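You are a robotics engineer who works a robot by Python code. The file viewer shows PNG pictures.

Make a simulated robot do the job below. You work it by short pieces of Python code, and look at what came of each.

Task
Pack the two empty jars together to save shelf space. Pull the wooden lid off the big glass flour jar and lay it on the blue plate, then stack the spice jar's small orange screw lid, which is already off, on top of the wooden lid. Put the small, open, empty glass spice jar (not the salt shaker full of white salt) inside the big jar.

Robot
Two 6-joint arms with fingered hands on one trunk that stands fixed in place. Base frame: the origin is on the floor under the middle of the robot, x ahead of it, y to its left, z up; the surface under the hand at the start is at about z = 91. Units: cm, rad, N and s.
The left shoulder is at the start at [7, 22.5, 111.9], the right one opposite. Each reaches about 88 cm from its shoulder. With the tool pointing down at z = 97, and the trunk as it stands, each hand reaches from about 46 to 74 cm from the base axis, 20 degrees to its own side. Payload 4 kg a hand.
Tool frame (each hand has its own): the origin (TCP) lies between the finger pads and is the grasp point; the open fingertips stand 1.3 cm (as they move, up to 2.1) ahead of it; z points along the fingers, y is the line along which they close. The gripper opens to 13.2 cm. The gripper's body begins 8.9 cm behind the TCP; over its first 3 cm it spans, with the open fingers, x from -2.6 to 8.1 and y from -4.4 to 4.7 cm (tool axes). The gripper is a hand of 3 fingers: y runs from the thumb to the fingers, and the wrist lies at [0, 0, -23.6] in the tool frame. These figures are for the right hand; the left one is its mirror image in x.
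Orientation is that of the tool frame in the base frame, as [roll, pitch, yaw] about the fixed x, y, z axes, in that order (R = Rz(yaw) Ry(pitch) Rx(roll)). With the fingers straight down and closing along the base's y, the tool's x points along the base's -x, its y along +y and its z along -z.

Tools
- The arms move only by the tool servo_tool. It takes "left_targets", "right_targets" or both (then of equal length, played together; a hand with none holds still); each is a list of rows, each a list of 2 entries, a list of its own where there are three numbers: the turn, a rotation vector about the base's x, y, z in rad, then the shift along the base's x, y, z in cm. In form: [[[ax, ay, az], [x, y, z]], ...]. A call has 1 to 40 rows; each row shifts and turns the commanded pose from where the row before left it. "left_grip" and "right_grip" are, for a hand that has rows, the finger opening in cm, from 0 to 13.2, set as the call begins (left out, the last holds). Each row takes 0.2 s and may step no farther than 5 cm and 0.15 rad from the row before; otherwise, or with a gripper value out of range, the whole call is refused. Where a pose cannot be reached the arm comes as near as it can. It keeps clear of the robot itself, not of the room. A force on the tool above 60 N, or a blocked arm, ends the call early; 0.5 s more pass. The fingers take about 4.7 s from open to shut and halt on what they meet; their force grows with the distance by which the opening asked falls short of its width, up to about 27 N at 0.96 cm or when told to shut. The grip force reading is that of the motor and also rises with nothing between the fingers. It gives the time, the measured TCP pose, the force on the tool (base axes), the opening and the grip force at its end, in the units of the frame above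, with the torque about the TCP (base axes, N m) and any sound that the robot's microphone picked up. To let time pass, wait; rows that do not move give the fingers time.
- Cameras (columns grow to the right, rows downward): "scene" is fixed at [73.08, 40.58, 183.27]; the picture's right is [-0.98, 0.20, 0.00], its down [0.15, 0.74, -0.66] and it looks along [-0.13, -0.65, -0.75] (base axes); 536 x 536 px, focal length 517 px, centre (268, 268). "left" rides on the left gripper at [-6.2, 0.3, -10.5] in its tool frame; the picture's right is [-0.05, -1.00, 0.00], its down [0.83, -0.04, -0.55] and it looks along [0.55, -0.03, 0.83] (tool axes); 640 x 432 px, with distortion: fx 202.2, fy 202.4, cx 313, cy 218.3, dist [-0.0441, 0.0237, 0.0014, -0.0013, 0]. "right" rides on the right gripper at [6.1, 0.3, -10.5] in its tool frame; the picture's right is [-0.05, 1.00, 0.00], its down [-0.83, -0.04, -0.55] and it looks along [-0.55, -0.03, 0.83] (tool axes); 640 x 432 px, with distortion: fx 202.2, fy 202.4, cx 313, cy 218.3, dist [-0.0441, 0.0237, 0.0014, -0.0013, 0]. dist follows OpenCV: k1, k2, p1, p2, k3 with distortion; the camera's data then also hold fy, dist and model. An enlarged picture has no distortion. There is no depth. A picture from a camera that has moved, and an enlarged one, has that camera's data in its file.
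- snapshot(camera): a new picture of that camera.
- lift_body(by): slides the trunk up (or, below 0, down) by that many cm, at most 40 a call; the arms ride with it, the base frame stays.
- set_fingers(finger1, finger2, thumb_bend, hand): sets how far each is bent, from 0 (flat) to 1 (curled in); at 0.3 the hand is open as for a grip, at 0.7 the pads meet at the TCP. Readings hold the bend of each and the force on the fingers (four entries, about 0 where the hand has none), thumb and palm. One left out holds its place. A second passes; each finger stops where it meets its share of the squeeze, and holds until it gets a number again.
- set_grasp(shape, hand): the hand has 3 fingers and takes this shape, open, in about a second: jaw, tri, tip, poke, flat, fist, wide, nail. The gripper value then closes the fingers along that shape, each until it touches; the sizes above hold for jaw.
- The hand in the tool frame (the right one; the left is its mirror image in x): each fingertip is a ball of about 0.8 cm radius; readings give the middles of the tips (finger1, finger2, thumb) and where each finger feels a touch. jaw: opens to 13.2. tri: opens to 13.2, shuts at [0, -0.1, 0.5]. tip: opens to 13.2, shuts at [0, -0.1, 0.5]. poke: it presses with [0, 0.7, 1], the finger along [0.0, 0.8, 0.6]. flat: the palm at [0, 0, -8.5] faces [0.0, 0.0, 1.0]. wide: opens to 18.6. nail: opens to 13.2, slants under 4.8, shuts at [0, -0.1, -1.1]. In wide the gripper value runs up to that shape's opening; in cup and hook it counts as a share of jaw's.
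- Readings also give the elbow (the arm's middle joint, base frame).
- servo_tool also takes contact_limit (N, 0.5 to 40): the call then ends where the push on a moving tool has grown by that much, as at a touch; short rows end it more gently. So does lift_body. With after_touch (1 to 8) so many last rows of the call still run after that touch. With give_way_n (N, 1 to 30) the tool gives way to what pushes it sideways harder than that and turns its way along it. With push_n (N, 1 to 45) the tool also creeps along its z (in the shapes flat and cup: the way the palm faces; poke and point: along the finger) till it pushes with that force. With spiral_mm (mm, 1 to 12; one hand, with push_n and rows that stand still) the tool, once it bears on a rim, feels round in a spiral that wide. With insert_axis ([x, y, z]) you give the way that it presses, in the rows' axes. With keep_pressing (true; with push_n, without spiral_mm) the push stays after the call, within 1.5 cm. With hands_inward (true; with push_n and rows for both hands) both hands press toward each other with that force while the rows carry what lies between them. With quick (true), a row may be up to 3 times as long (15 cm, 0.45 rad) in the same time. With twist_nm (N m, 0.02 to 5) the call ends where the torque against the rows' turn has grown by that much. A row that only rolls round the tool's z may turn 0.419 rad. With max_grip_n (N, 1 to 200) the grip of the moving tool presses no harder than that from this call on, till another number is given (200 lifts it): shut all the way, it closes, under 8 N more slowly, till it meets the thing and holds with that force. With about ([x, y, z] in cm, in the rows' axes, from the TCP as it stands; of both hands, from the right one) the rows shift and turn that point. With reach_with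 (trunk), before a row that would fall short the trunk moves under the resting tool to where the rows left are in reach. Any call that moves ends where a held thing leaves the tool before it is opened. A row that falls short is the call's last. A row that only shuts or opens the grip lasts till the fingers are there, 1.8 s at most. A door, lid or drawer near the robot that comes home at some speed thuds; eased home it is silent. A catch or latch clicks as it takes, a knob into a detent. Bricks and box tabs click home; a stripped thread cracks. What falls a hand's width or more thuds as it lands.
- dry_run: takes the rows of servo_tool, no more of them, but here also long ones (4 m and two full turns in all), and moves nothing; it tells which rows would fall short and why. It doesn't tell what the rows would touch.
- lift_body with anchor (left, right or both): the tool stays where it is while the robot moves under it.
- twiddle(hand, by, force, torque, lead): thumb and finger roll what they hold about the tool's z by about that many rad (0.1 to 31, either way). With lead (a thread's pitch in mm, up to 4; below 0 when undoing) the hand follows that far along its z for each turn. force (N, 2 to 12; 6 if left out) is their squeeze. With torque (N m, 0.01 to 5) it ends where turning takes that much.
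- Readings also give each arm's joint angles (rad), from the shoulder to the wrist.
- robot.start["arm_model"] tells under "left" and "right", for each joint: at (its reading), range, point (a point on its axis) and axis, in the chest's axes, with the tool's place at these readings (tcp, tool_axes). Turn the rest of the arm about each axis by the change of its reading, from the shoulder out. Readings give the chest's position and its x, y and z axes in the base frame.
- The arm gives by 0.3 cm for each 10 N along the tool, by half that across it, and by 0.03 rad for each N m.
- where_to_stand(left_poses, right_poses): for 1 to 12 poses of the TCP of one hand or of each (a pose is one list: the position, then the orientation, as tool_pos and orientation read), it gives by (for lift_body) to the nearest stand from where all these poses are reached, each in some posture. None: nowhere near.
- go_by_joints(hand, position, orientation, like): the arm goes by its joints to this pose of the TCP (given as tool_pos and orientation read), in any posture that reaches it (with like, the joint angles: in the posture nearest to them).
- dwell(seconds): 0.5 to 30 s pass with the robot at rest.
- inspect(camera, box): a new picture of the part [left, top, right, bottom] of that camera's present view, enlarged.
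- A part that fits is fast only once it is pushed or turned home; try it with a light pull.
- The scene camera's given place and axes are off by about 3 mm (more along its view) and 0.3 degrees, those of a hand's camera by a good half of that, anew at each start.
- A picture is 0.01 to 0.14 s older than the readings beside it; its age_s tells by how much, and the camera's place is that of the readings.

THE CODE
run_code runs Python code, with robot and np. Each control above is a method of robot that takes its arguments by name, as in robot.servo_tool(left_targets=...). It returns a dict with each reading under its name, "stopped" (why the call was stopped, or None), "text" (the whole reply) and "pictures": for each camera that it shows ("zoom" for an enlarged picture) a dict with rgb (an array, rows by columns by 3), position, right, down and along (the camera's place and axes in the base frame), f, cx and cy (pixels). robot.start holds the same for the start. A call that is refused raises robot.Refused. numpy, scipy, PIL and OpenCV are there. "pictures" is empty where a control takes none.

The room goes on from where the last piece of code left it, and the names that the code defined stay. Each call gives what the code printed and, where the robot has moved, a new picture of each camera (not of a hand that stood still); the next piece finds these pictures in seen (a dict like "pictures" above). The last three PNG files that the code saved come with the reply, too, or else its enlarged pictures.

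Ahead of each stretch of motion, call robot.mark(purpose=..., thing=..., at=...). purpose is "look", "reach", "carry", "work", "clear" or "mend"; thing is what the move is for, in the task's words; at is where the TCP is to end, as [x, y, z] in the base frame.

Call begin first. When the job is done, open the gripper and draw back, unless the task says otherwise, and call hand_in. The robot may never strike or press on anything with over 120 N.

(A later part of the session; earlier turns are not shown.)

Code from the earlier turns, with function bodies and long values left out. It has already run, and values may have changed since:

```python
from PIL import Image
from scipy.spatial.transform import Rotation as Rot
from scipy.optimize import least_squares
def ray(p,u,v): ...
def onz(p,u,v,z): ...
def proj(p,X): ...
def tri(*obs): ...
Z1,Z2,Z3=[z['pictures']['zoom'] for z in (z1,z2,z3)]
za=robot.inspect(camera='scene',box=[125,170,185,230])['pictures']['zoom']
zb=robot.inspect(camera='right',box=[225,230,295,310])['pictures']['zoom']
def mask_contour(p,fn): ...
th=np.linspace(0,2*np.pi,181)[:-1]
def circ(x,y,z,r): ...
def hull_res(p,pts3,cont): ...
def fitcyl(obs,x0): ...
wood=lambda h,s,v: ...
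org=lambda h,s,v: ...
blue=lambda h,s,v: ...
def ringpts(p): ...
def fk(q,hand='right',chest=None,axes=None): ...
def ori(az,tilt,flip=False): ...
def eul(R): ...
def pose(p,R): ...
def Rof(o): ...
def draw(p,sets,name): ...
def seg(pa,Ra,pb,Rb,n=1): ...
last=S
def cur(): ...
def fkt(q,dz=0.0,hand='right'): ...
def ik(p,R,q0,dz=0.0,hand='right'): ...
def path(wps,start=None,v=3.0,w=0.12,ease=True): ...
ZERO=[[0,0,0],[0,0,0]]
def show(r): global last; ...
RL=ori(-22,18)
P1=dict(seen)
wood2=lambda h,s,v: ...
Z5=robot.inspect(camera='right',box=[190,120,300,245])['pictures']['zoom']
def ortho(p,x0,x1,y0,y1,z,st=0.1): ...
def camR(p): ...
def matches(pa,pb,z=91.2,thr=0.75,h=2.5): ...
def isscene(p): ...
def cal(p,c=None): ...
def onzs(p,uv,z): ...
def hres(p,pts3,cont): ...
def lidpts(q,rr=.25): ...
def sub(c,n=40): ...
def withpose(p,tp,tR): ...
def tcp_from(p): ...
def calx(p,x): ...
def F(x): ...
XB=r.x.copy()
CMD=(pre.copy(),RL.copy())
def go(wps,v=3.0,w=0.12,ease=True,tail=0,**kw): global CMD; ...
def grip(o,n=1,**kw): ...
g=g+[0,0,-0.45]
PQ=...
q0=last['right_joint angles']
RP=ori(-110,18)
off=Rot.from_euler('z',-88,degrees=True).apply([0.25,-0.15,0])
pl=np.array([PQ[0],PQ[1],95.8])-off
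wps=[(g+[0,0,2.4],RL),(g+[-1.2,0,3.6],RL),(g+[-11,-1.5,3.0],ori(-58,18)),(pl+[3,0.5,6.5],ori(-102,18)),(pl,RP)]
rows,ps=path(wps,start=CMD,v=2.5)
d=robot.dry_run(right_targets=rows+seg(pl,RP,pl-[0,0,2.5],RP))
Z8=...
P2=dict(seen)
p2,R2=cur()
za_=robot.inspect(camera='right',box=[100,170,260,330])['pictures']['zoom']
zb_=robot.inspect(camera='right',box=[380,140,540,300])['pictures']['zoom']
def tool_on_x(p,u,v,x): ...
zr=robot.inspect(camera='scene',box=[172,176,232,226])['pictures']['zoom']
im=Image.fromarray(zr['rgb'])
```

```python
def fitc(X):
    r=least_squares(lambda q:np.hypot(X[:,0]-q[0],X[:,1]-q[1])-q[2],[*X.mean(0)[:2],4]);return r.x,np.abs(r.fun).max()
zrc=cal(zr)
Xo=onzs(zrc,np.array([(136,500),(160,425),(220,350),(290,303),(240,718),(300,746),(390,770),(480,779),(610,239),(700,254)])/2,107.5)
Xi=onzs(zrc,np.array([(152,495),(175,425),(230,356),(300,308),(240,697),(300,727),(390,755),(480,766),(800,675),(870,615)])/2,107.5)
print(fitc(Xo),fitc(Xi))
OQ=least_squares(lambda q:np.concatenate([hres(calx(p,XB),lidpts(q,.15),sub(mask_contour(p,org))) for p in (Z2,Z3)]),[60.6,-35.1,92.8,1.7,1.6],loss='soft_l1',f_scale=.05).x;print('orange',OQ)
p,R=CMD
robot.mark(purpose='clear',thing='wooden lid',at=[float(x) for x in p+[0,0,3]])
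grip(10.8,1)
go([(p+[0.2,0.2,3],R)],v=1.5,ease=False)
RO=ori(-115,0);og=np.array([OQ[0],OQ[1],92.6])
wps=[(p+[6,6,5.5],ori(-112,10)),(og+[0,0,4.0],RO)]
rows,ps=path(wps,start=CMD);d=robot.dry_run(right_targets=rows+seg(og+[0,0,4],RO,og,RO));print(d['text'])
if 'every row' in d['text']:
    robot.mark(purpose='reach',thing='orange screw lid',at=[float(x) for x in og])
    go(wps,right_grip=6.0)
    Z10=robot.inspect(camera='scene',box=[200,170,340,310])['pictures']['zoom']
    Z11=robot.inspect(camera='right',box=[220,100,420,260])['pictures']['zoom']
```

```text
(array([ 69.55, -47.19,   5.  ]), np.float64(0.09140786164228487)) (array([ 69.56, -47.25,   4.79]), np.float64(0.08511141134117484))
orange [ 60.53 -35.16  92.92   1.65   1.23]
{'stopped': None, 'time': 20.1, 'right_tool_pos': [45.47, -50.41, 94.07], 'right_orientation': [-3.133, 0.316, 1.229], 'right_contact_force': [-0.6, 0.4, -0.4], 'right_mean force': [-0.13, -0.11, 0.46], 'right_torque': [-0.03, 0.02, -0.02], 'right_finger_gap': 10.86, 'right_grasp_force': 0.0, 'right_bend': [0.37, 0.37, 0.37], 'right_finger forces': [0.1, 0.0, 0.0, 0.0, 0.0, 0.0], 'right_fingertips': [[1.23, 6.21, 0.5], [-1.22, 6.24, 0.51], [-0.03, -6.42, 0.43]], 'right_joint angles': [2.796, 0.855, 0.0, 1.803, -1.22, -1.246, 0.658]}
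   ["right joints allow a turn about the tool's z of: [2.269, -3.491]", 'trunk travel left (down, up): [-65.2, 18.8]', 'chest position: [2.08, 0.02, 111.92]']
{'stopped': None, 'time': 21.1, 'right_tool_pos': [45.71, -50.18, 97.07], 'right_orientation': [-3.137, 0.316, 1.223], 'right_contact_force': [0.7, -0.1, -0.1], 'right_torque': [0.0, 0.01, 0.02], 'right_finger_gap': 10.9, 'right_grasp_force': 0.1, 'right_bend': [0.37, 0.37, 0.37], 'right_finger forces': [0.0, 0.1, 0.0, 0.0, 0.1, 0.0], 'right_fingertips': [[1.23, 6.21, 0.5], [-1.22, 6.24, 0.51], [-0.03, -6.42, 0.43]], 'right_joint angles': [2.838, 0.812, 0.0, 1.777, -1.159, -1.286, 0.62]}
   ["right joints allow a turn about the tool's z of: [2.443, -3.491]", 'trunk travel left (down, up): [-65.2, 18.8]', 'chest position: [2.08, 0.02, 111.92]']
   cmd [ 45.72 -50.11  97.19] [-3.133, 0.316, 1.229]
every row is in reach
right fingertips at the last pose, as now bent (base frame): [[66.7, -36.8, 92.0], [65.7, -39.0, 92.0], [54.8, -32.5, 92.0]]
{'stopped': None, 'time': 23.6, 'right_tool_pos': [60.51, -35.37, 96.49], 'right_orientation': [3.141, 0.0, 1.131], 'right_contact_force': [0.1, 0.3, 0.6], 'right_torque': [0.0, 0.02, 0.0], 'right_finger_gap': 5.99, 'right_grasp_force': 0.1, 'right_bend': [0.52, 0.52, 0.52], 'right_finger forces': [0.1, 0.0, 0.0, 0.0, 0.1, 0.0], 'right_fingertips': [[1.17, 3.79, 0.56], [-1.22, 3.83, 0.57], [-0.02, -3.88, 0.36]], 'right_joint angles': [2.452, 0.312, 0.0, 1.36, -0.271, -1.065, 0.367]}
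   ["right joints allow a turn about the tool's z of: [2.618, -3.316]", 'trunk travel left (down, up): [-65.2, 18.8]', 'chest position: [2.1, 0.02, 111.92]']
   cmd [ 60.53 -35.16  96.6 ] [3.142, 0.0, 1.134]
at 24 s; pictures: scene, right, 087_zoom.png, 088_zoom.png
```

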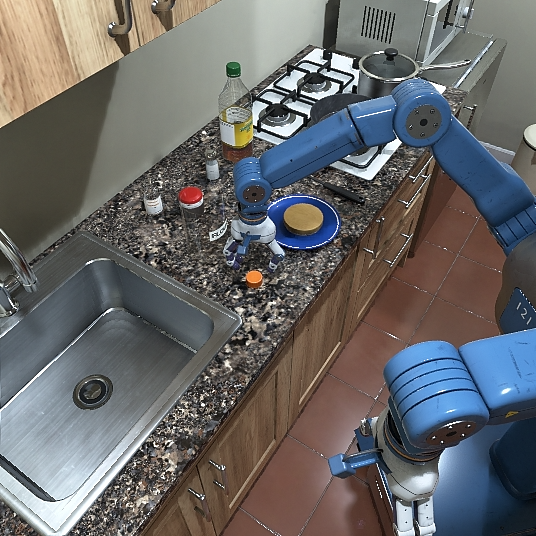

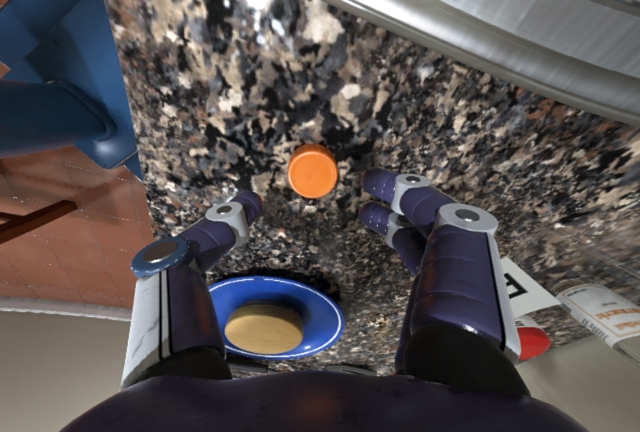

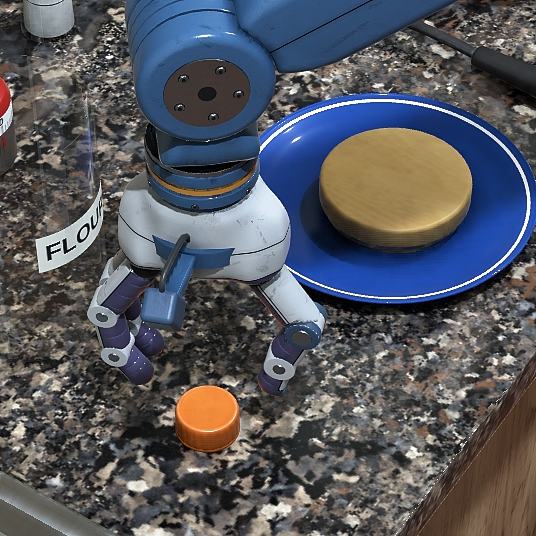

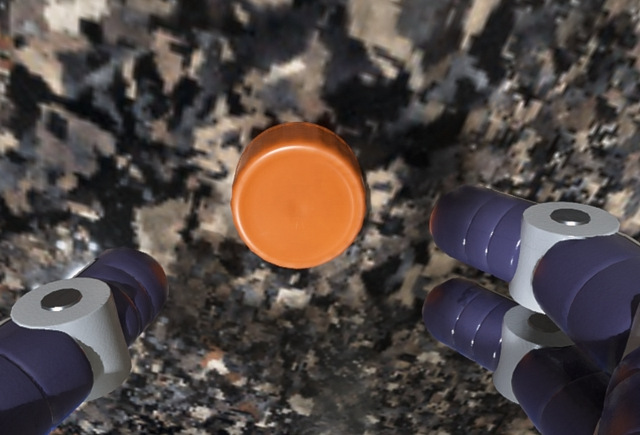

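```python
P3=dict(seen);p3,R3=cur();L3=last
org2=lambda h,s,v:(h>5)&(h<18)&(s>150)&(v>90)
pt=(tcp_from(Z11)[0]+p3+CMD[0])/3
c11=cal(withpose(Z11,pt,R3))
OQ2=least_squares(lambda q:np.r_[hres(c11,lidpts(q,.15),sub(mask_contour(Z11,org2))),.5*hres(cal(Z10),lidpts(q,.15),sub(mask_contour(Z10,org2))),3*(q[2]-q[4]-91.05)],[60.6,-35.1,92.8,1.7,1.7],loss='soft_l1',f_scale=.1).x;print('orange',OQ2,pt)
WQ=least_squares(lambda q:hres(cal(Z10),lidpts([q[0],q[1],94.25,4.93,1.43]),sub(mask_contour(Z10,wood2))),[45.5,-50.8],loss='soft_l1',f_scale=.1).x;print('wood',WQ)
print([tool_on_x(P3['right'],*a,b) for a,b in (((159,254),1.1),((224,211),.85),((467,215),2.3),((412,180),2.15))])
og=np.array([OQ2[0],OQ2[1],92.6])+np.r_[(CMD[0]-pt)[:2],0]
assert np.linalg.norm(og[:2]-OQ[:2])<.7
go([(og,RO)],v=1.5,right_grip=4.8)
grip(0,3,max_grip_n=9)
Z10b=robot.inspect(camera='scene',box=[210,215,300,305])['pictures']['zoom']
```

```text
orange [ 60.73 -34.92  92.97   1.81   1.91] [ 60.48 -35.24  96.6 ]
wood [ 44.75 -51.34]
[array([ 1.1 , -5.69, -4.96]), array([ 0.85, -4.51, -1.56]), array([ 2.3 ,  5.33, -4.97]), array([ 2.15,  4.89, -1.65])]
{'stopped': None, 'time': 25.4, 'right_tool_pos': [60.73, -34.73, 92.59], 'right_orientation': [3.14, 0.0, 1.131], 'right_contact_force': [-1.4, 0.2, 2.4], 'right_torque': [-0.04, -0.06, -0.03], 'right_finger_gap': 4.71, 'right_grasp_force': 0.1, 'right_bend': [0.56, 0.56, 0.55], 'right_finger forces': [1.2, 1.1, 0.1, 0.0, 0.0, 0.1], 'right_fingertips': [[1.17, 3.05, 0.49], [-1.2, 3.11, 0.5], [0.02, -3.28, 0.37]], 'right_touch': [[1.16, 3.09, 1.55], [-1.17, 3.12, 1.52], None], 'right_joint angles': [2.379, 0.304, 0.0, 1.375, -0.26, -0.974, 0.37]}
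   ["right joints allow a turn about the tool's z of: [2.618, -3.316]", 'trunk travel left (down, up): [-65.2, 18.8]', 'chest position: [2.06, -0.05, 111.95]']
   cmd [ 60.79 -34.83  92.6 ] [3.142, 0.0, 1.134]
{'stopped': None, 'time': 27.5, 'right_tool_pos': [60.71, -34.77, 92.58], 'right_orientation': [3.141, 0.0, 1.131], 'right_contact_force': [-0.2, -0.6, 0.6], 'right_mean force': [0.09, 0.1, 1.19], 'right_torque': [0.0, -0.01, -0.01], 'right_finger_gap': 3.16, 'right_grasp_force': 7.5, 'right_bend': [0.61, 0.6, 0.61], 'right_finger forces': [3.2, 4.9, 0.1, 0.0, 7.7, 0.0], 'right_fingertips': [[1.17, 2.25, 0.55], [-1.24, 2.54, 0.43], [0.01, -2.44, 0.4]], 'right_touch': [[0.86, 1.67, 0.46], [-0.9, 2.01, 0.56], [-0.04, -1.83, 0.34]], 'right_joint angles': [2.379, 0.305, 0.0, 1.375, -0.26, -0.977, 0.368]}
   ["right joints allow a turn about the tool's z of: [2.618, -3.316]", 'trunk travel left (down, up): [-65.2, 18.8]', 'chest position: [2.1, -0.06, 111.95]']
at 28 s; pictures: scene, right, 092_zoom.png
```

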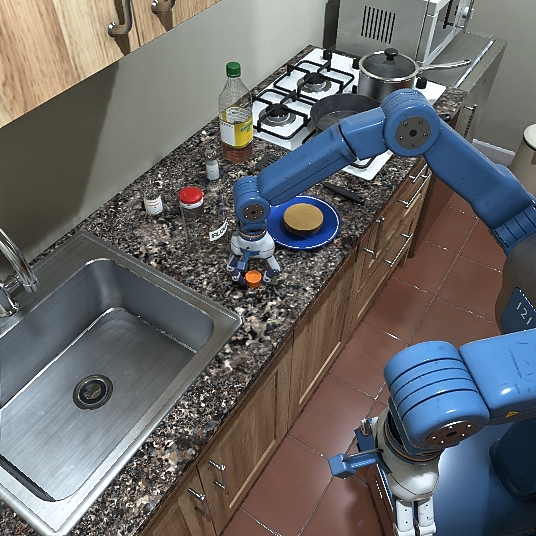

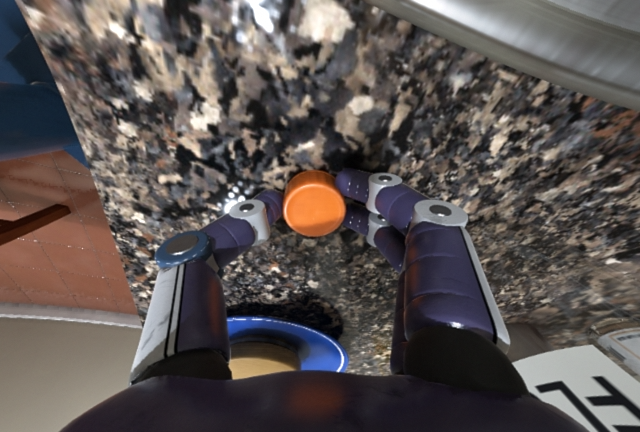

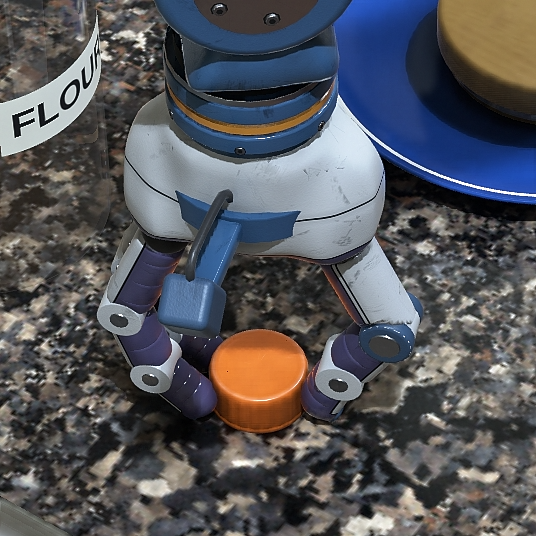

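```python
P4=dict(seen);L4=last;p4,R4=cur()
print([tool_on_x(P4['right'],*a,b) for a,b in (((181,245),1.1),((247,208),.85),((440,210),2.3),((385,179),2.15))])
RW=ori(-160,0);ow=np.array([45.3,-50.8,97.1])
wps=[(og+[0,0,2.0],RO),(og+[-3.5,-3.5,6],ori(-126,0)),(ow+[2.5,2.5,2.0],ori(-154,0)),(ow,RW)]
rows,ps=path(wps,start=CMD,v=2.5);d=robot.dry_run(right_targets=rows+seg(ow,RW,ow-[0,0,2],RW));print(d['text'])
if 'every row' in d['text']:
    robot.mark(purpose='carry',thing='orange screw lid',at=[45.3,-50.8,95.9])
    r=go(wps,v=2.5)
    if not r['stopped']: go([(ow-[0,0,2.0],RW)],v=0.2,ease=False,contact_limit=1.5)
    Z12=robot.inspect(camera='scene',box=[255,165,345,255])['pictures']['zoom']
```

```text
[array([ 1.1 , -5.1 , -4.48]), array([ 0.85, -3.35, -1.36]), array([ 2.3 ,  4.62, -4.6 ]), array([ 2.15,  3.68, -1.41])]
every row is in reach
right fingertips at the last pose, as now bent (base frame): [[47.2, -52.6, 94.5], [45.0, -53.6, 94.5], [44.5, -48.6, 94.6]]
{'stopped': None, 'time': 31.4, 'right_tool_pos': [45.2, -50.88, 96.87], 'right_orientation': [-3.133, 0.029, 0.342], 'right_contact_force': [-0.5, -1.0, 0.6], 'right_torque': [-0.02, -0.01, -0.02], 'right_finger_gap': 3.15, 'right_grasp_force': 9.7, 'right_bend': [0.61, 0.6, 0.61], 'right_finger forces': [3.5, 4.8, 0.1, 0.0, 8.3, 0.1], 'right_fingertips': [[1.17, 2.25, 0.55], [-1.24, 2.54, 0.43], [0.01, -2.44, 0.4]], 'right_touch': [[0.82, 1.71, 0.43], [-0.88, 2.01, 0.47], [-0.08, -1.76, 0.42]], 'right_joint angles': [2.988, 1.084, 0.0, 1.67, -1.103, -1.382, 1.318]}
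   ["right joints allow a turn about the tool's z of: [1.571, -4.189]", 'trunk travel left (down, up): [-65.2, 18.8]', 'chest position: [2.09, -0.07, 111.95]']
   cmd [ 45.3 -50.8  97.1] [3.142, 0.0, 0.349]
{'stopped': "stopped in row 9 (right hand): the force on the tool changed by as much as was asked; the commanded pose now lies on the row's line, as far along as the tool got", 'time': 33.8, 'right_tool_pos': [45.42, -51.04, 95.6], 'right_orientation': [-3.138, 0.029, 0.347], 'right_contact_force': [0.4, 0.0, 0.3], 'right_torque': [-0.01, -0.01, -0.03], 'right_finger_gap': 3.16, 'right_grasp_force': 9.2, 'right_bend': [0.61, 0.6, 0.61], 'right_finger forces': [4.2, 4.9, 0.0, 0.0, 8.9, 0.0], 'right_fingertips': [[1.17, 2.25, 0.55], [-1.24, 2.54, 0.43], [0.01, -2.44, 0.4]], 'right_touch': [[0.97, 1.73, 0.52], [-0.92, 1.96, 0.42], [0.02, -1.75, 0.38]], 'right_joint angles': [2.983, 1.114, 0.0, 1.688, -1.14, -1.368, 1.333]}
   ["right joints allow a turn about the tool's z of: [1.571, -4.189]", 'trunk travel left (down, up): [-65.2, 18.8]', 'chest position: [2.09, -0.06, 111.94]', "stopped in row 9 (right hand): the force on the tool changed by as much as was asked; the commanded pose now lies on the row's line, as far along as the tool got"]
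   cmd [ 45.42 -51.04  95.6 ] [-3.138, 0.029, 0.347]
at 34 s; pictures: scene, right, 097_zoom.png
```

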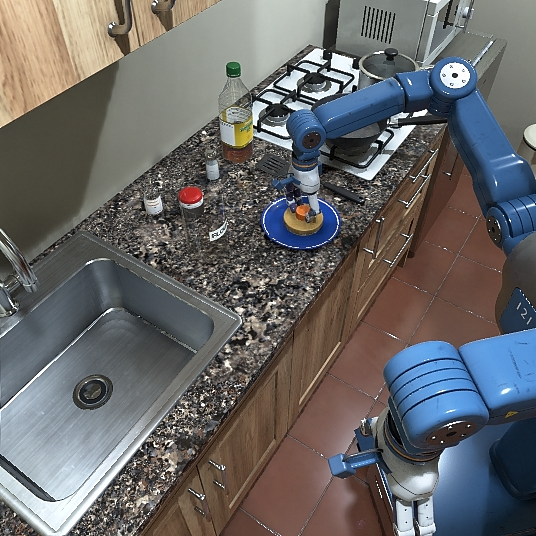

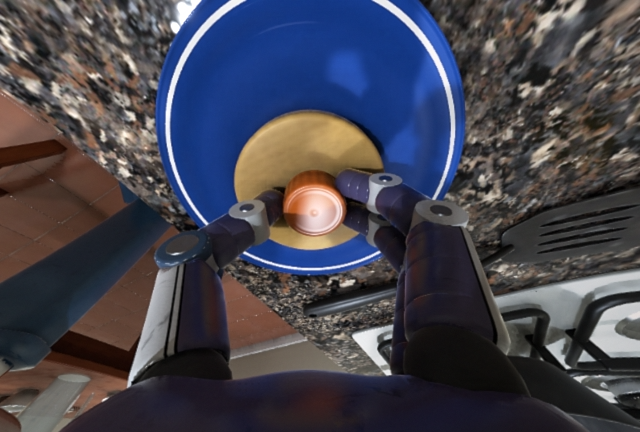

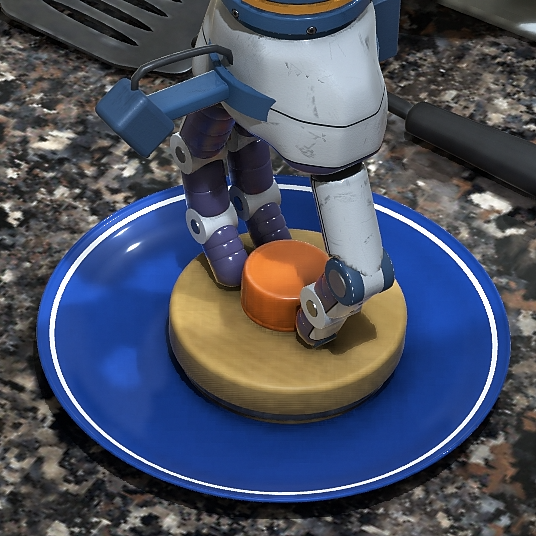

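```python
p,R=CMD
robot.mark(purpose='clear',thing='orange screw lid',at=[float(x) for x in p+[0,0,4]])
show(robot.servo_tool(right_targets=[ZERO],right_grip=5.5))
show(robot.lift_body(by=4));DZ=4.0;CMD=cur()
red=lambda h,s,v:((h<5)|(h>172))&(s>130)&(v>70)
zs=robot.inspect(camera='scene',box=[130,165,220,235])['pictures']['zoom']
def timpts(q): return np.vstack([circ(q[0],q[1],q[2],q[3]-.7),circ(q[0],q[1],q[2]-.6,q[3]),circ(q[0],q[1],q[2]-q[4],q[3])])
obs=[(cal(zs),sub(mask_contour(zs,red))),(calx(zb,XB),sub(mask_contour(zb,red))),(calx(Z5,XB),sub(mask_contour(Z5,red)))]
TQ=least_squares(lambda q:np.concatenate([hres(p,timpts(q),c) for p,c in obs]),[71.8,-61.8,97,3.1,1.0],loss='soft_l1',f_scale=.1).x;print('timer',TQ)
ST,e=tri((cal(za),210,105),(calx(zb,XB),271,357),(calx(Z5,XB),351,379));print('spice top',ST,e)
sets=[(circ(ST[0],ST[1],ST[2],1.6),(255,0,0)),(circ(ST[0],ST[1],98,2.15),(0,255,0)),(circ(ST[0],ST[1],91.05,2.15),(0,255,255))]
draw(cal(za),sets,'a.png');draw(calx(zb,XB),sets,'b.png');draw(calx(Z5,XB),sets,'c.png')
```

```text
{'stopped': None, 'time': 35.5, 'right_tool_pos': [45.33, -50.8, 95.72], 'right_orientation': [-3.14, 0.018, 0.342], 'right_contact_force': [0.2, 0.6, 0.4], 'right_mean force': [-0.04, -0.14, 0.85], 'right_torque': [-0.02, 0.01, 0.02], 'right_finger_gap': 5.58, 'right_grasp_force': 0.0, 'right_bend': [0.53, 0.53, 0.53], 'right_finger forces': [0.1, 0.0, 0.0, 0.1, 0.0, 0.0], 'right_fingertips': [[1.27, 3.53, 0.48], [-1.21, 3.62, 0.48], [-0.05, -3.7, 0.37]], 'right_joint angles': [2.993, 1.126, 0.0, 1.695, -1.148, -1.37, 1.344]}
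   ["right joints allow a turn about the tool's z of: [1.571, -4.189]", 'trunk travel left (down, up): [-65.2, 18.8]', 'chest position: [2.09, -0.06, 111.95]']
{'stopped': None, 'time': 36.6, 'right_tool_pos': [45.5, -50.83, 99.59], 'right_orientation': [-3.14, 0.022, 0.343], 'right_contact_force': [0.3, 0.7, -0.2], 'right_torque': [0.0, 0.0, -0.04], 'right_finger_gap': 5.55, 'right_grasp_force': 0.1, 'right_bend': [0.53, 0.53, 0.53], 'right_finger forces': [0.0, 0.0, 0.0, 0.0, 0.1, 0.0], 'right_fingertips': [[1.27, 3.53, 0.48], [-1.21, 3.62, 0.48], [-0.05, -3.7, 0.37]], 'right_joint angles': [2.99, 1.124, 0.0, 1.695, -1.148, -1.37, 1.342]}
   ['trunk travel left (down, up): [-69.2, 14.8]', 'chest position: [2.11, 0.02, 115.9]']
timer [ 71.82 -62.02  97.18   3.     1.16]
spice top [ 81.41 -63.7  100.98] [0.02, 0.0, 0.02]
at 37 s; pictures: scene, right, left, a.png, b.png, c.png
```

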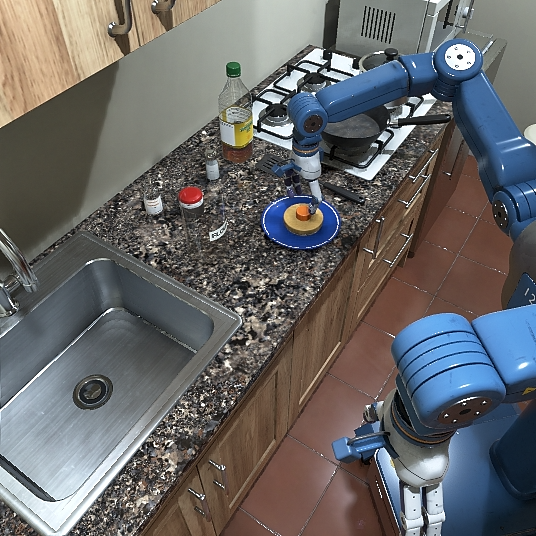

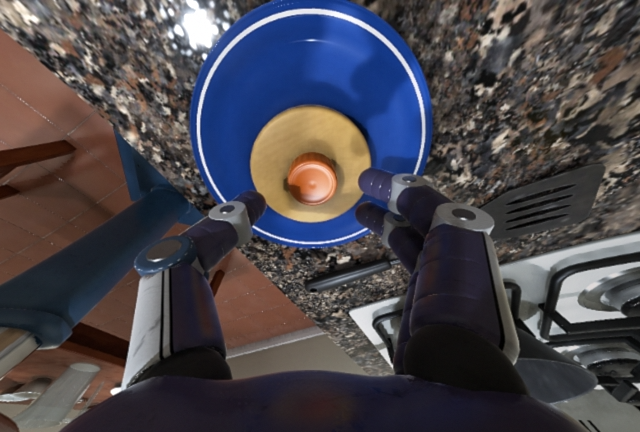

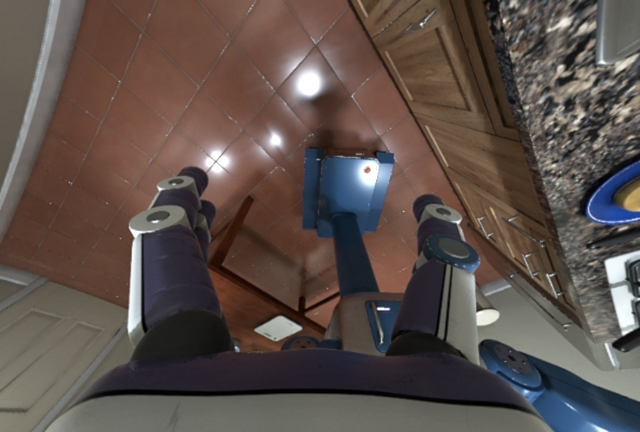

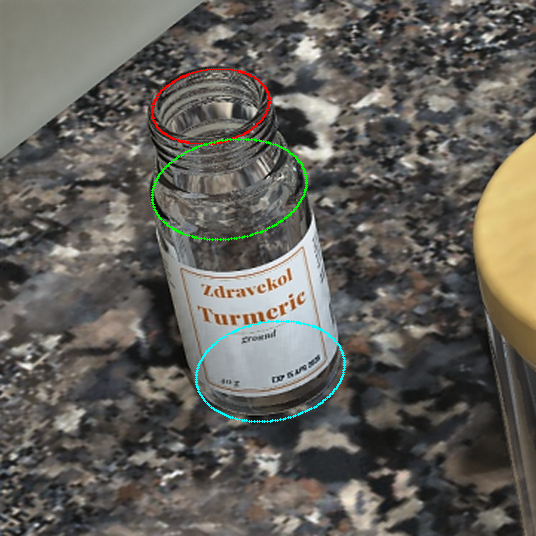

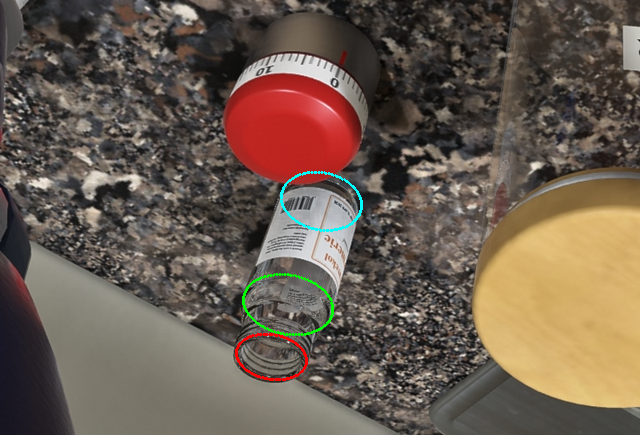

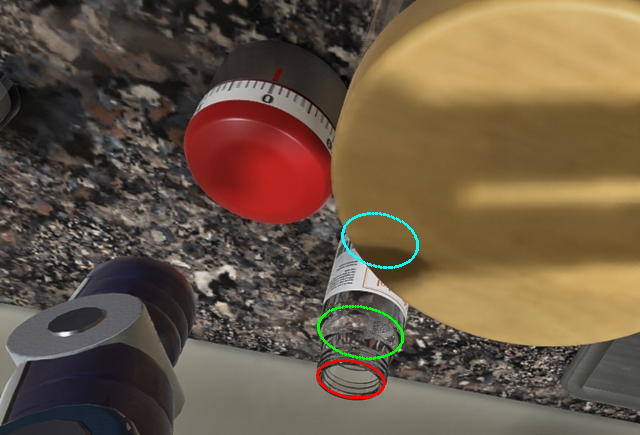

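```python
def caps(a,b,r,n=5): return [np.r_[np.array(a)*(1-t)+np.array(b)*t,r] for t in np.linspace(0,1,n)]
def handmodel(gap=6.5):
    s=[];ty=gap/2+.8;k=np.interp(gap,[3.2,6,9],[4.62,5.33,5.6]);dj=np.interp(gap,[3.2,6,9],[3.68,4.89,5.9])
    for x,sg,kk,dd in((1.2,1,k,dj),(-1.2,1,k,dj),(0,-1,k+.45,dj-.3)):
        s+=caps([x,sg*3,-9.3],[x,sg*kk,-4.9],1.15)+caps([x,sg*kk,-4.9],[x,sg*dd,-1.6],1.05)+caps([x,sg*dd,-1.6],[x,sg*ty,.6],.95)
    for z in np.arange(-15,-8.8,1.0):
        for y in np.linspace(-4.3,4.3,7):
            for x in(-2.4,2.4): s.append(np.r_[x,y,z,.5])
    for z in(-11,-13,-15):
        for y in(-2,0,2): s.append(np.r_[-4.4,y,z,.5])
    s+=caps([3,0,-12],[7,.3,-11.5],1.8)+caps([0,0,-15],[0,0,-21],3.3)
    return np.array(s)
BJ=np.array([69.62,-47.17]);RIM=107.5
OBS={'big':(*BJ,5.0,RIM),'timer':(71.82,-62.02,3.05,97.2),'salt':(65,-75.2,2.2,101),'bottle':(56.6,-83.9,5,122),'stack':(45.4,-50.8,5,96.3),'plate':(45.6,-50.8,10,93)}
def clear(p,R,q,dz,gap=6.5,extra=None,skip=()):
    H=handmodel(gap)
    if extra is not None: H=np.vstack([H,extra])
    X=np.c_[p+H[:,:3]@R.T,H[:,3]]
    _,_,pts,axs=fkt(q,dz)
    X=np.vstack([X,caps(pts[5]-1.5*axs[5],pts[5]+1.5*axs[5],4.2,3),caps(pts[5],pts[4],4.6,10),caps(pts[4],pts[3],6,5)])
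    o={}
    for n,(x,y,r,zt) in OBS.items():
        if n in skip: continue
        dr=np.hypot(X[:,0]-x,X[:,1]-y)-r;dh=X[:,2]-zt
        o[n]=round(float((np.where((dr<0)&(dh<0),np.maximum(dr,dh),np.hypot(np.maximum(dr,0),np.maximum(dh,0)))-X[:,3]).min()),1)
    dw=(164.3-(X[:,0]-X[:,1]))/2**.5
    o['cab']=round(float(min((np.hypot(np.maximum(dw-dp,0),np.maximum(zc_-X[:,2],0))-X[:,3]).min() for dp,zc_ in((30,143.3),(33,145.2),(36,147.1),(38,148.4)))),1)
    return o
def check(wps,start=None,q=None,dz=None,every=2,v=3.0,w=.12,**kw):
    rows,ps=path(wps,start=CMD if start is None else start,v=v,w=w);q=last['right_joint angles'] if q is None else q;dz=DZ if dz is None else dz
    for i,(p,R) in enumerate(ps):
        q,e=ik(p,R,q,dz)
        if i%every==0 or i==len(ps)-1: print(p,q,round(e,2),{k:v_ for k,v_ in clear(p,R,q,dz,**kw).items() if v_<5})
    return rows,q
for az in(-22,-19,-16):
  for t in(56,58,60):
    R=ori(az,t,True);p=np.array([81.41,-63.7,97.1])-.5*R[:,2];q,e=ik(p,R,[1.8,.6,0,.5,.5,-.3,.9],DZ);print(az,t,q,round(e,2),clear(p,R,q,DZ))
RS=ori(-19,57,True);sg=np.array([81.41,-63.7,97.1])-.5*RS[:,2];spre=sg-4.2*RS[:,2]+[0,0,1.0]
wps=[(np.array([55,-57.5,103]),ori(2,14,True)),(np.array([66,-62.3,104.5]),ori(-17,36,True)),(spre,RS)]
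rows,q=check(wps,gap=7.5)
print(robot.dry_run(right_targets=rows+seg(spre,RS,sg,RS,2))['text'])
```

```text
-22 56 [ 1.77  0.58  0.    0.48  0.33 -0.3   1.07] 0.0 {'big': 1.7, 'timer': 1.7, 'salt': 9.5, 'bottle': 18.0, 'stack': 13.3, 'plate': 14.4, 'cab': 27.0}
-22 58 [ 1.8   0.58  0.    0.55  0.44 -0.23  0.94] 0.0 {'big': 1.6, 'timer': 1.5, 'salt': 9.4, 'bottle': 18.2, 'stack': 12.8, 'plate': 13.4, 'cab': 27.3}
-22 60 [ 1.82  0.59  0.    0.61  0.65 -0.17  0.72] 0.0 {'big': 1.6, 'timer': 1.3, 'salt': 9.4, 'bottle': 18.2, 'stack': 12.2, 'plate': 12.3, 'cab': 27.3}
-19 56 [ 1.74  0.59  0.    0.43  0.47 -0.36  0.92] 0.0 {'big': 2.3, 'timer': 1.9, 'salt': 9.3, 'bottle': 17.0, 'stack': 13.0, 'plate': 14.3, 'cab': 27.1}
-19 58 [ 1.78  0.6   0.    0.51  0.59 -0.29  0.77] 0.0 {'big': 2.3, 'timer': 1.7, 'salt': 9.2, 'bottle': 17.3, 'stack': 12.6, 'plate': 13.3, 'cab': 27.4}
-19 60 [ 1.8   0.61  0.    0.57  0.79 -0.23  0.56] 0.0 {'big': 2.2, 'timer': 1.3, 'salt': 9.2, 'bottle': 17.5, 'stack': 12.1, 'plate': 12.2, 'cab': 27.5}
-16 56 [ 1.69  0.6   0.    0.33  0.56 -0.44  0.82] 0.0 {'big': 3.0, 'timer': 2.2, 'salt': 8.7, 'bottle': 16.1, 'stack': 12.6, 'plate': 14.3, 'cab': 27.3}
-16 58 [ 1.75  0.61  0.    0.45  0.68 -0.36  0.67] 0.0 {'big': 3.0, 'timer': 1.8, 'salt': 8.6, 'bottle': 16.3, 'stack': 12.4, 'plate': 13.3, 'cab': 27.5}
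-16 60 [ 1.77  0.62  0.    0.52  0.85 -0.3   0.48] 0.0 {'big': 2.9, 'timer': 1.3, 'salt': 8.6, 'bottle': 16.6, 'stack': 11.9, 'plate': 12.2, 'cab': 27.9}
[ 45.98 -51.24  99.82] [ 2.97  1.1   0.    1.67 -1.12 -1.35  1.33] 0.03 {'stack': 2.0}
[ 49.02 -53.64 101.16] [ 2.9   1.04  0.    1.53 -1.02 -1.26  1.31] 0.0 {'stack': 3.3}
[ 53.52 -56.65 102.66] [ 2.8   0.97  0.    1.36 -0.87 -1.13  1.3 ] 0.0 {}
[ 58.16 -59.34 103.63] [ 2.69  0.93  0.    1.24 -0.75 -0.98  1.34] 0.0 {}
[ 62.55 -61.57 104.3 ] [ 2.61  0.89  0.    1.18 -0.71 -0.78  1.47] 0.0 {}
[ 68.01 -62.34 104.35] [ 2.49  0.82  0.    1.14 -0.63 -0.53  1.52] 0.0 {'big': 2.9}
[ 73.39 -62.4  102.74] [ 2.3   0.75  0.    1.06 -0.37 -0.28  1.39] 0.0 {'big': 2.5, 'timer': 3.6}
[ 77.09 -62.42 100.97] [ 2.13  0.68  0.    0.94  0.21 -0.15  0.93] 0.0 {'big': 2.2, 'timer': 2.8}
[ 77.68 -62.42 100.66] [ 2.1   0.67  0.    0.92  0.37 -0.13  0.79] 0.0 {'big': 2.0, 'timer': 2.9}
right hand would fall short: row 18 (row 18: the arm is stretched; short by 0.8 cm and 0.0 rad; no clear posture reaches the last pose from here; with reach_with the robot looks for a place from which the rows are in reach)
right fingertips at the last pose, as now bent (base frame): [[80.7, -67.3, 98.1], [79.5, -66.9, 96.1], [82.4, -60.2, 97.1]]
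at 37 s; pictures: scene
```

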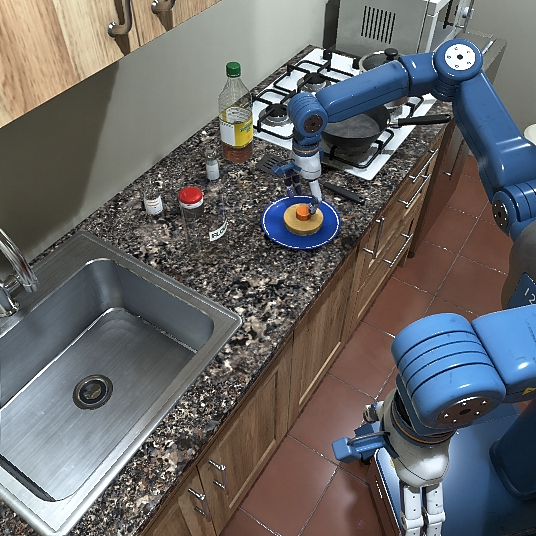

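```python
for az in(-21,-19,-17):
  for t in(59,60,61,62):
    R=ori(az,t,True);p=np.array([81.41,-63.7,97.15])-.6*R[:,2];q,e=ik(p,R,[1.8,.6,0,.5,.5,-.3,.9],DZ)
    Rp=ori(az+1,55,True);pp=p-4.0*R[:,2]+[0,0,1.0]
    wps=[(np.array([55,-57.5,103]),ori(2,14,True)),(np.array([66,-62.3,104.5]),ori(-16,36,True)),(pp,Rp)]
    rows,_=path(wps,start=CMD)
    c=clear(p,R,q,DZ)
    print(az,t,q,c['big'],c['timer'],robot.dry_run(right_targets=rows+seg(pp,Rp,p,R,5))['text'].split('\n')[0][:110])
```

```text
-21 59 [ 1.82  0.59  0.    0.59  0.59 -0.21  0.77] 1.8 1.5 every row is in reach
-21 60 [ 1.83  0.6   0.    0.61  0.71 -0.18  0.64] 1.8 1.4 every row is in reach
-21 61 [ 1.83  0.6   0.    0.63  0.87 -0.16  0.48] 1.7 1.2 every row is in reach
-21 62 [ 1.84  0.6   0.    0.66  1.06 -0.14  0.28] 1.7 1.0 every row is in reach
-19 59 [ 1.81  0.6   0.    0.56  0.68 -0.25  0.66] 2.2 1.7 every row is in reach
-19 60 [ 1.81  0.61  0.    0.59  0.79 -0.23  0.55] 2.2 1.4 every row is in reach
-19 61 [ 1.82  0.61  0.    0.61  0.92 -0.21  0.41] 2.2 1.2 every row is in reach
-19 62 [ 1.83  0.61  0.    0.63  1.08 -0.19  0.25] 2.2 1.0 every row is in reach
-17 59 [ 1.79  0.61  0.    0.52  0.74 -0.3   0.59] 2.7 1.7 right hand would fall short: row 20 (row 20: the arm is stretched; short by 0.4 cm and 0.0 rad; the last pose 
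-17 60 [ 1.8   0.62  0.    0.55  0.84 -0.27  0.49] 2.7 1.4 every row is in reach
-17 61 [ 1.81  0.62  0.    0.58  0.95 -0.25  0.37] 2.7 1.2 every row is in reach
-17 62 [ 1.81  0.62  0.    0.6   1.07 -0.24  0.24] 2.7 1.0 every row is in reach
at 37 s; pictures: scene
```

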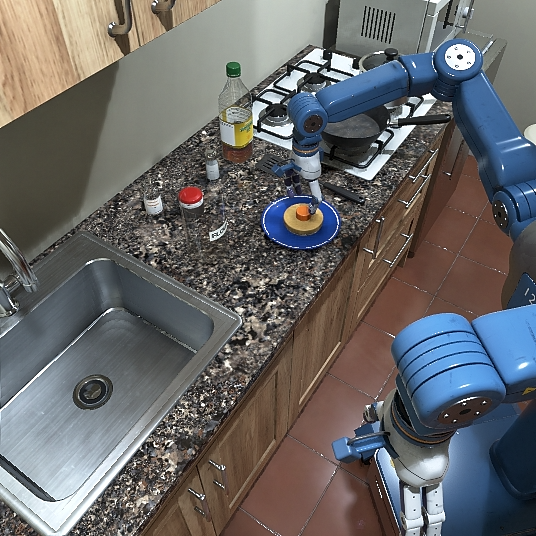

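```python
RS=ori(-19,60,True);sg=np.array([81.41,-63.7,97.15])-.6*RS[:,2];spre=sg-4.0*RS[:,2]+[0,-.2,1.0];RSp=ori(-17,55,True)
wps=[(np.array([55,-57.5,103]),ori(2,14,True)),(np.array([66,-62.6,104.5]),ori(-15,36,True)),(spre,RSp)]
rows,q=check(wps,gap=7.5,every=3,v=2.5,w=.1)
robot.mark(purpose='reach',thing='spice jar',at=[float(x) for x in sg])
go(wps,v=2.5,w=.1,right_grip=7.5,tail=1)
Z13=robot.inspect(camera='scene',box=[125,110,285,270])['pictures']['zoom']
Z14=robot.inspect(camera='right',box=[210,80,430,290])['pictures']['zoom']
```

```text
[ 45.92 -51.19  99.8 ] [ 2.97  1.1   0.    1.67 -1.12 -1.35  1.33] 0.04 {'stack': 1.9}
[ 50.44 -54.63 101.71] [ 2.87  1.02  0.    1.48 -0.97 -1.22  1.31] 0.0 {'stack': 3.8}
[ 56.43 -58.35 103.29] [ 2.73  0.94  0.    1.27 -0.78 -1.04  1.3 ] 0.0 {}
[ 62.37 -61.76 104.28] [ 2.61  0.89  0.    1.17 -0.68 -0.8   1.41] 0.0 {}
[ 69.42 -62.6  104.06] [ 2.43  0.81  0.    1.09 -0.49 -0.48  1.39] 0.0 {'big': 2.9}
[ 75.89 -62.6  101.42] [ 2.17  0.71  0.    0.93  0.07 -0.25  1.02] 0.0 {'big': 3.2, 'timer': 2.8}
[ 77.64 -62.6  100.45] [ 2.08  0.67  0.    0.86  0.35 -0.22  0.81] 0.0 {'big': 2.6, 'timer': 3.0}
{'stopped': None, 'time': 41.6, 'right_tool_pos': [77.65, -62.67, 100.37], 'right_orientation': [3.138, -0.974, -0.296], 'right_contact_force': [0.4, -1.0, 1.2], 'right_torque': [-0.01, 0.05, -0.02], 'right_finger_gap': 7.52, 'right_grasp_force': 0.1, 'right_bend': [0.47, 0.47, 0.48], 'right_finger forces': [0.0, 0.0, 0.1, 0.0, 0.0, 0.0], 'right_fingertips': [[1.25, 4.64, 0.5], [-1.24, 4.54, 0.5], [-0.03, -4.61, 0.35]], 'right_joint angles': [2.089, 0.679, 0.0, 0.88, 0.4, -0.201, 0.745]}
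   ["right joints allow a turn about the tool's z of: [2.269, -3.84]", 'trunk travel left (down, up): [-69.2, 14.8]', 'chest position: [2.12, 0.05, 115.9]']
   cmd [ 77.64 -62.6  100.45] [3.142, -0.96, -0.297]
at 42 s; pictures: scene, right, 119_zoom.png, 120_zoom.png
```

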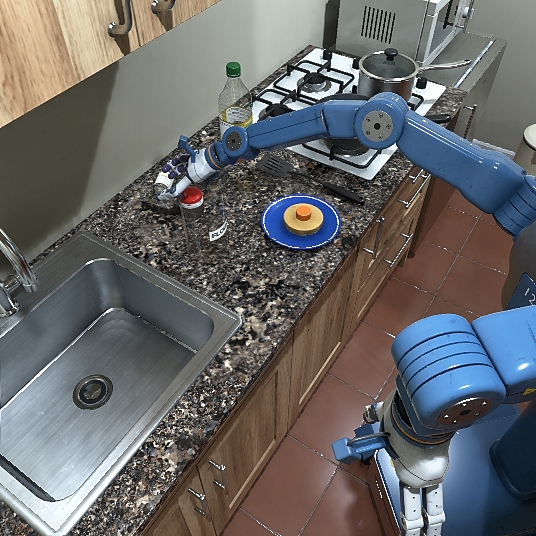

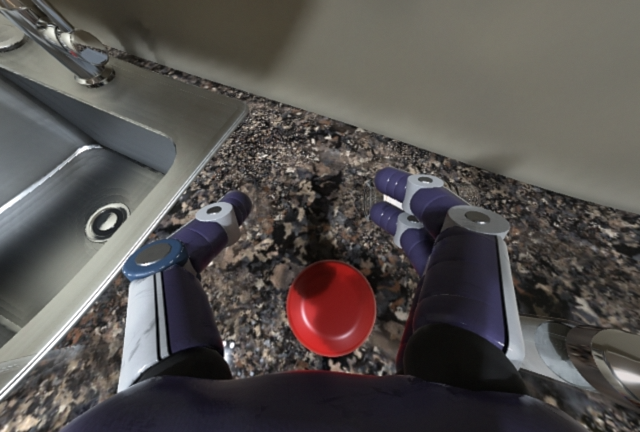

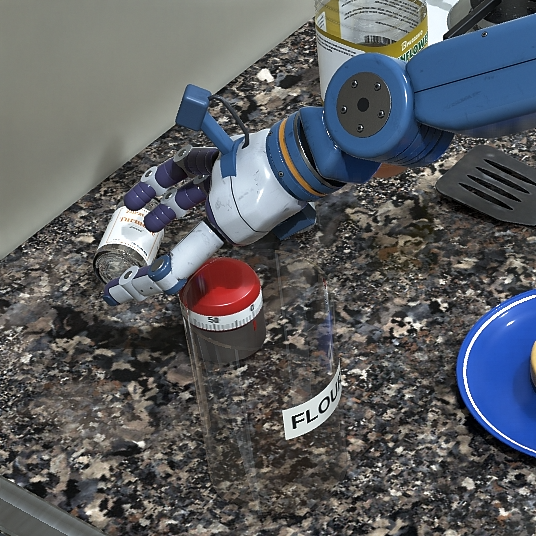

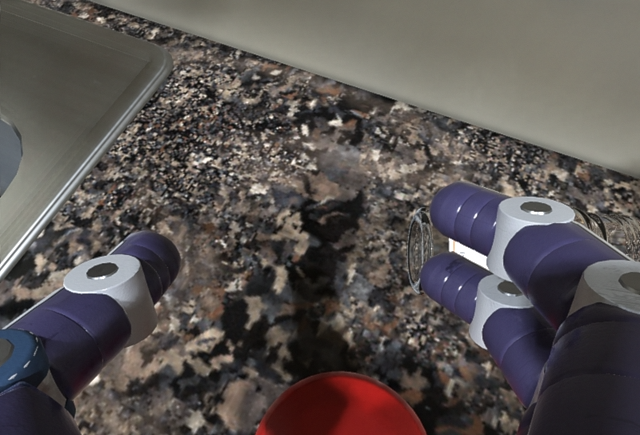

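```python
print(last['text'])
P5=dict(seen);L5=last
Za=robot.inspect(camera='scene',box=[130,145,220,235])['pictures']['zoom']
Zb=robot.inspect(camera='right',box=[330,130,530,270])['pictures']['zoom']
Zc=robot.inspect(camera='scene',box=[160,175,250,265])['pictures']['zoom']
```

```text
time: 41.6
left_tool_pos: [54.73, 22.49, 122.86]
left_orientation: [-3.142, -0.004, -3.14]
left_contact_force: [0.4, 0.7, 0.0]
left_torque: [0.02, 0.0, 0.0]
left_finger_gap: 13.21
left_grasp_force: 0.2
left_shape: jaw
left_bend: [0.3, 0.3, 0.3]
left_finger forces: [0.0, 0.0, 0.0, 0.1, 0.1, 0.0]
left_fingertips: [[-1.17, 7.45, 0.47], [1.13, 7.37, 0.5], [-0.06, -7.54, 0.34]]
left_joint angles: [2.819, 0.0, 0.0, 1.281, 0.0, -1.522, 1.571]
left_elbow: [20.24, 22.3, 145.72]
right_tool_pos: [77.65, -62.67, 100.37]
right_orientation: [3.138, -0.974, -0.296]
right_contact_force: [0.4, -1.0, 1.2]
right_torque: [-0.01, 0.05, -0.02]
right_finger_gap: 7.52
right_grasp_force: 0.1
right_shape: jaw
right_bend: [0.47, 0.47, 0.48]
right_finger forces: [0.0, 0.0, 0.1, 0.0, 0.0, 0.0]
right_fingertips: [[1.25, 4.64, 0.5], [-1.24, 4.54, 0.5], [-0.03, -4.61, 0.35]]
right_joint angles: [2.089, 0.679, 0.0, 0.88, 0.4, -0.201, 0.745]
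right_elbow: [30.23, -42.71, 125.74]
right joints allow a turn about the tool's z of: [2.269, -3.84]
trunk travel left (down, up): [-69.2, 14.8]
chest position: [2.12, 0.05, 115.9]
chest axes: [[0.9998, 0.0, -0.0193], [0.0, 1.0, 0.0], [0.0193, 0.0, 0.9998]]
at 42 s; pictures: 122_zoom.png, 123_zoom.png, 124_zoom.png
```

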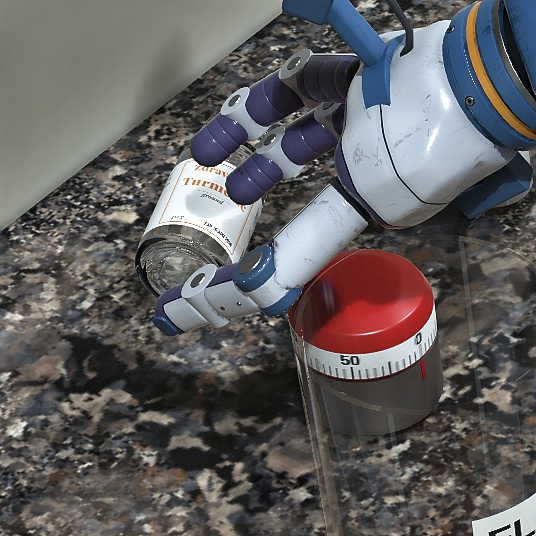

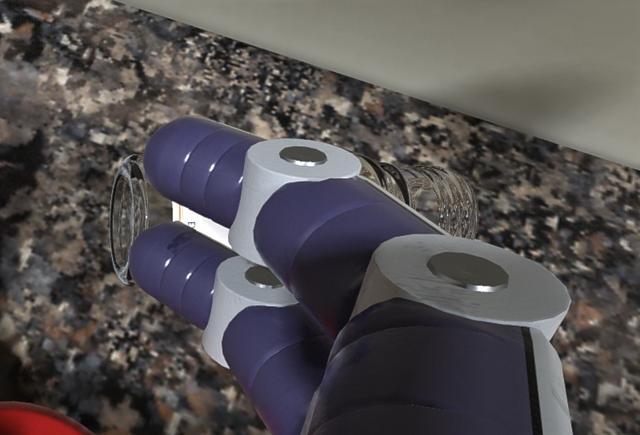

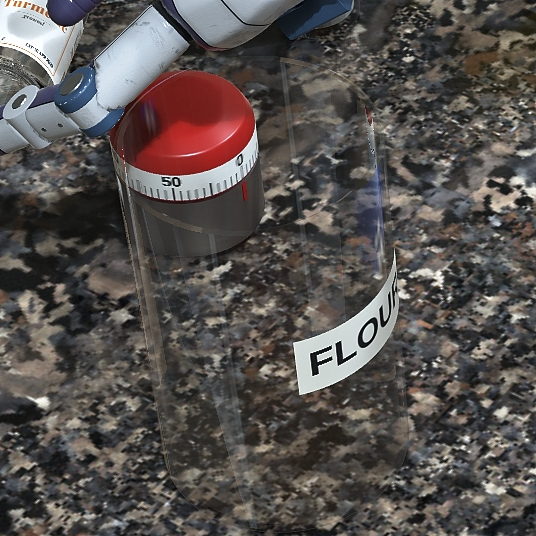

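```python
p5,R5=cur();pt=(p5+tcp_from(Zb)[0])/2;print(p5,tcp_from(Zb)[0])
cb=cal(withpose(Zb,pt,R5));ca=cal(Za)
print('base',tri((cb,128,220),(ca,183,268)),onz(cb,128,220,93.15),onz(ca,183,268,93.15))
print('mouth top edge',onz(cb,478,205,94.5),onz(cb,440,167,93.6))
print('timer',onz(cal(withpose(P5['right'],pt,R5)),331,307,96.8))
def jarrings(b,a):
    a=np.array(a,float);a/=np.linalg.norm(a);u=np.cross(a,[.01,.02,1]);u/=np.linalg.norm(u);v=np.cross(a,u)
    return [np.array(b)+s*a+r*(np.outer(np.cos(th),u)+np.outer(np.sin(th),v)) for s,r in((0.1,2.05),(7.0,2.1),(9.9,1.6))]
B=onz(cb,128,220,93.15)
for az in(-113,):
    A=np.array([np.cos(np.radians(az)),np.sin(np.radians(az)),0]);sets=list(zip(jarrings(B,A),((0,255,255),(0,255,0),(255,0,0))))
draw(ca,sets,'a.png');draw(cb,sets,'b.png')
SA,e=tri((cal(Z1),309,14),(calx(P1['right'],XB),112,174));print('salt top',SA,e)
draw(cal(Z1),[(circ(SA[0],SA[1],91.05,2.0),(0,255,255)),(circ(SA[0],SA[1],SA[2]-1,1.5),(255,0,0))],'c.png')
```

```text
[ 77.65 -62.67 100.37] [ 77.55 -62.54 100.65]
base (array([ 79.29, -68.79,  93.79]), [0.11, 0.11]) [ 79.65 -69.11  93.15] [ 79.25 -69.46  93.15]
mouth top edge [ 76.05 -78.43  94.5 ] [ 77.81 -79.07  93.6 ]
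timer [ 71.86 -61.92  96.8 ]
salt top [ 64.62 -74.99  98.84] [0.14, 0.14]
at 42 s; pictures: a.png, b.png, c.png
```

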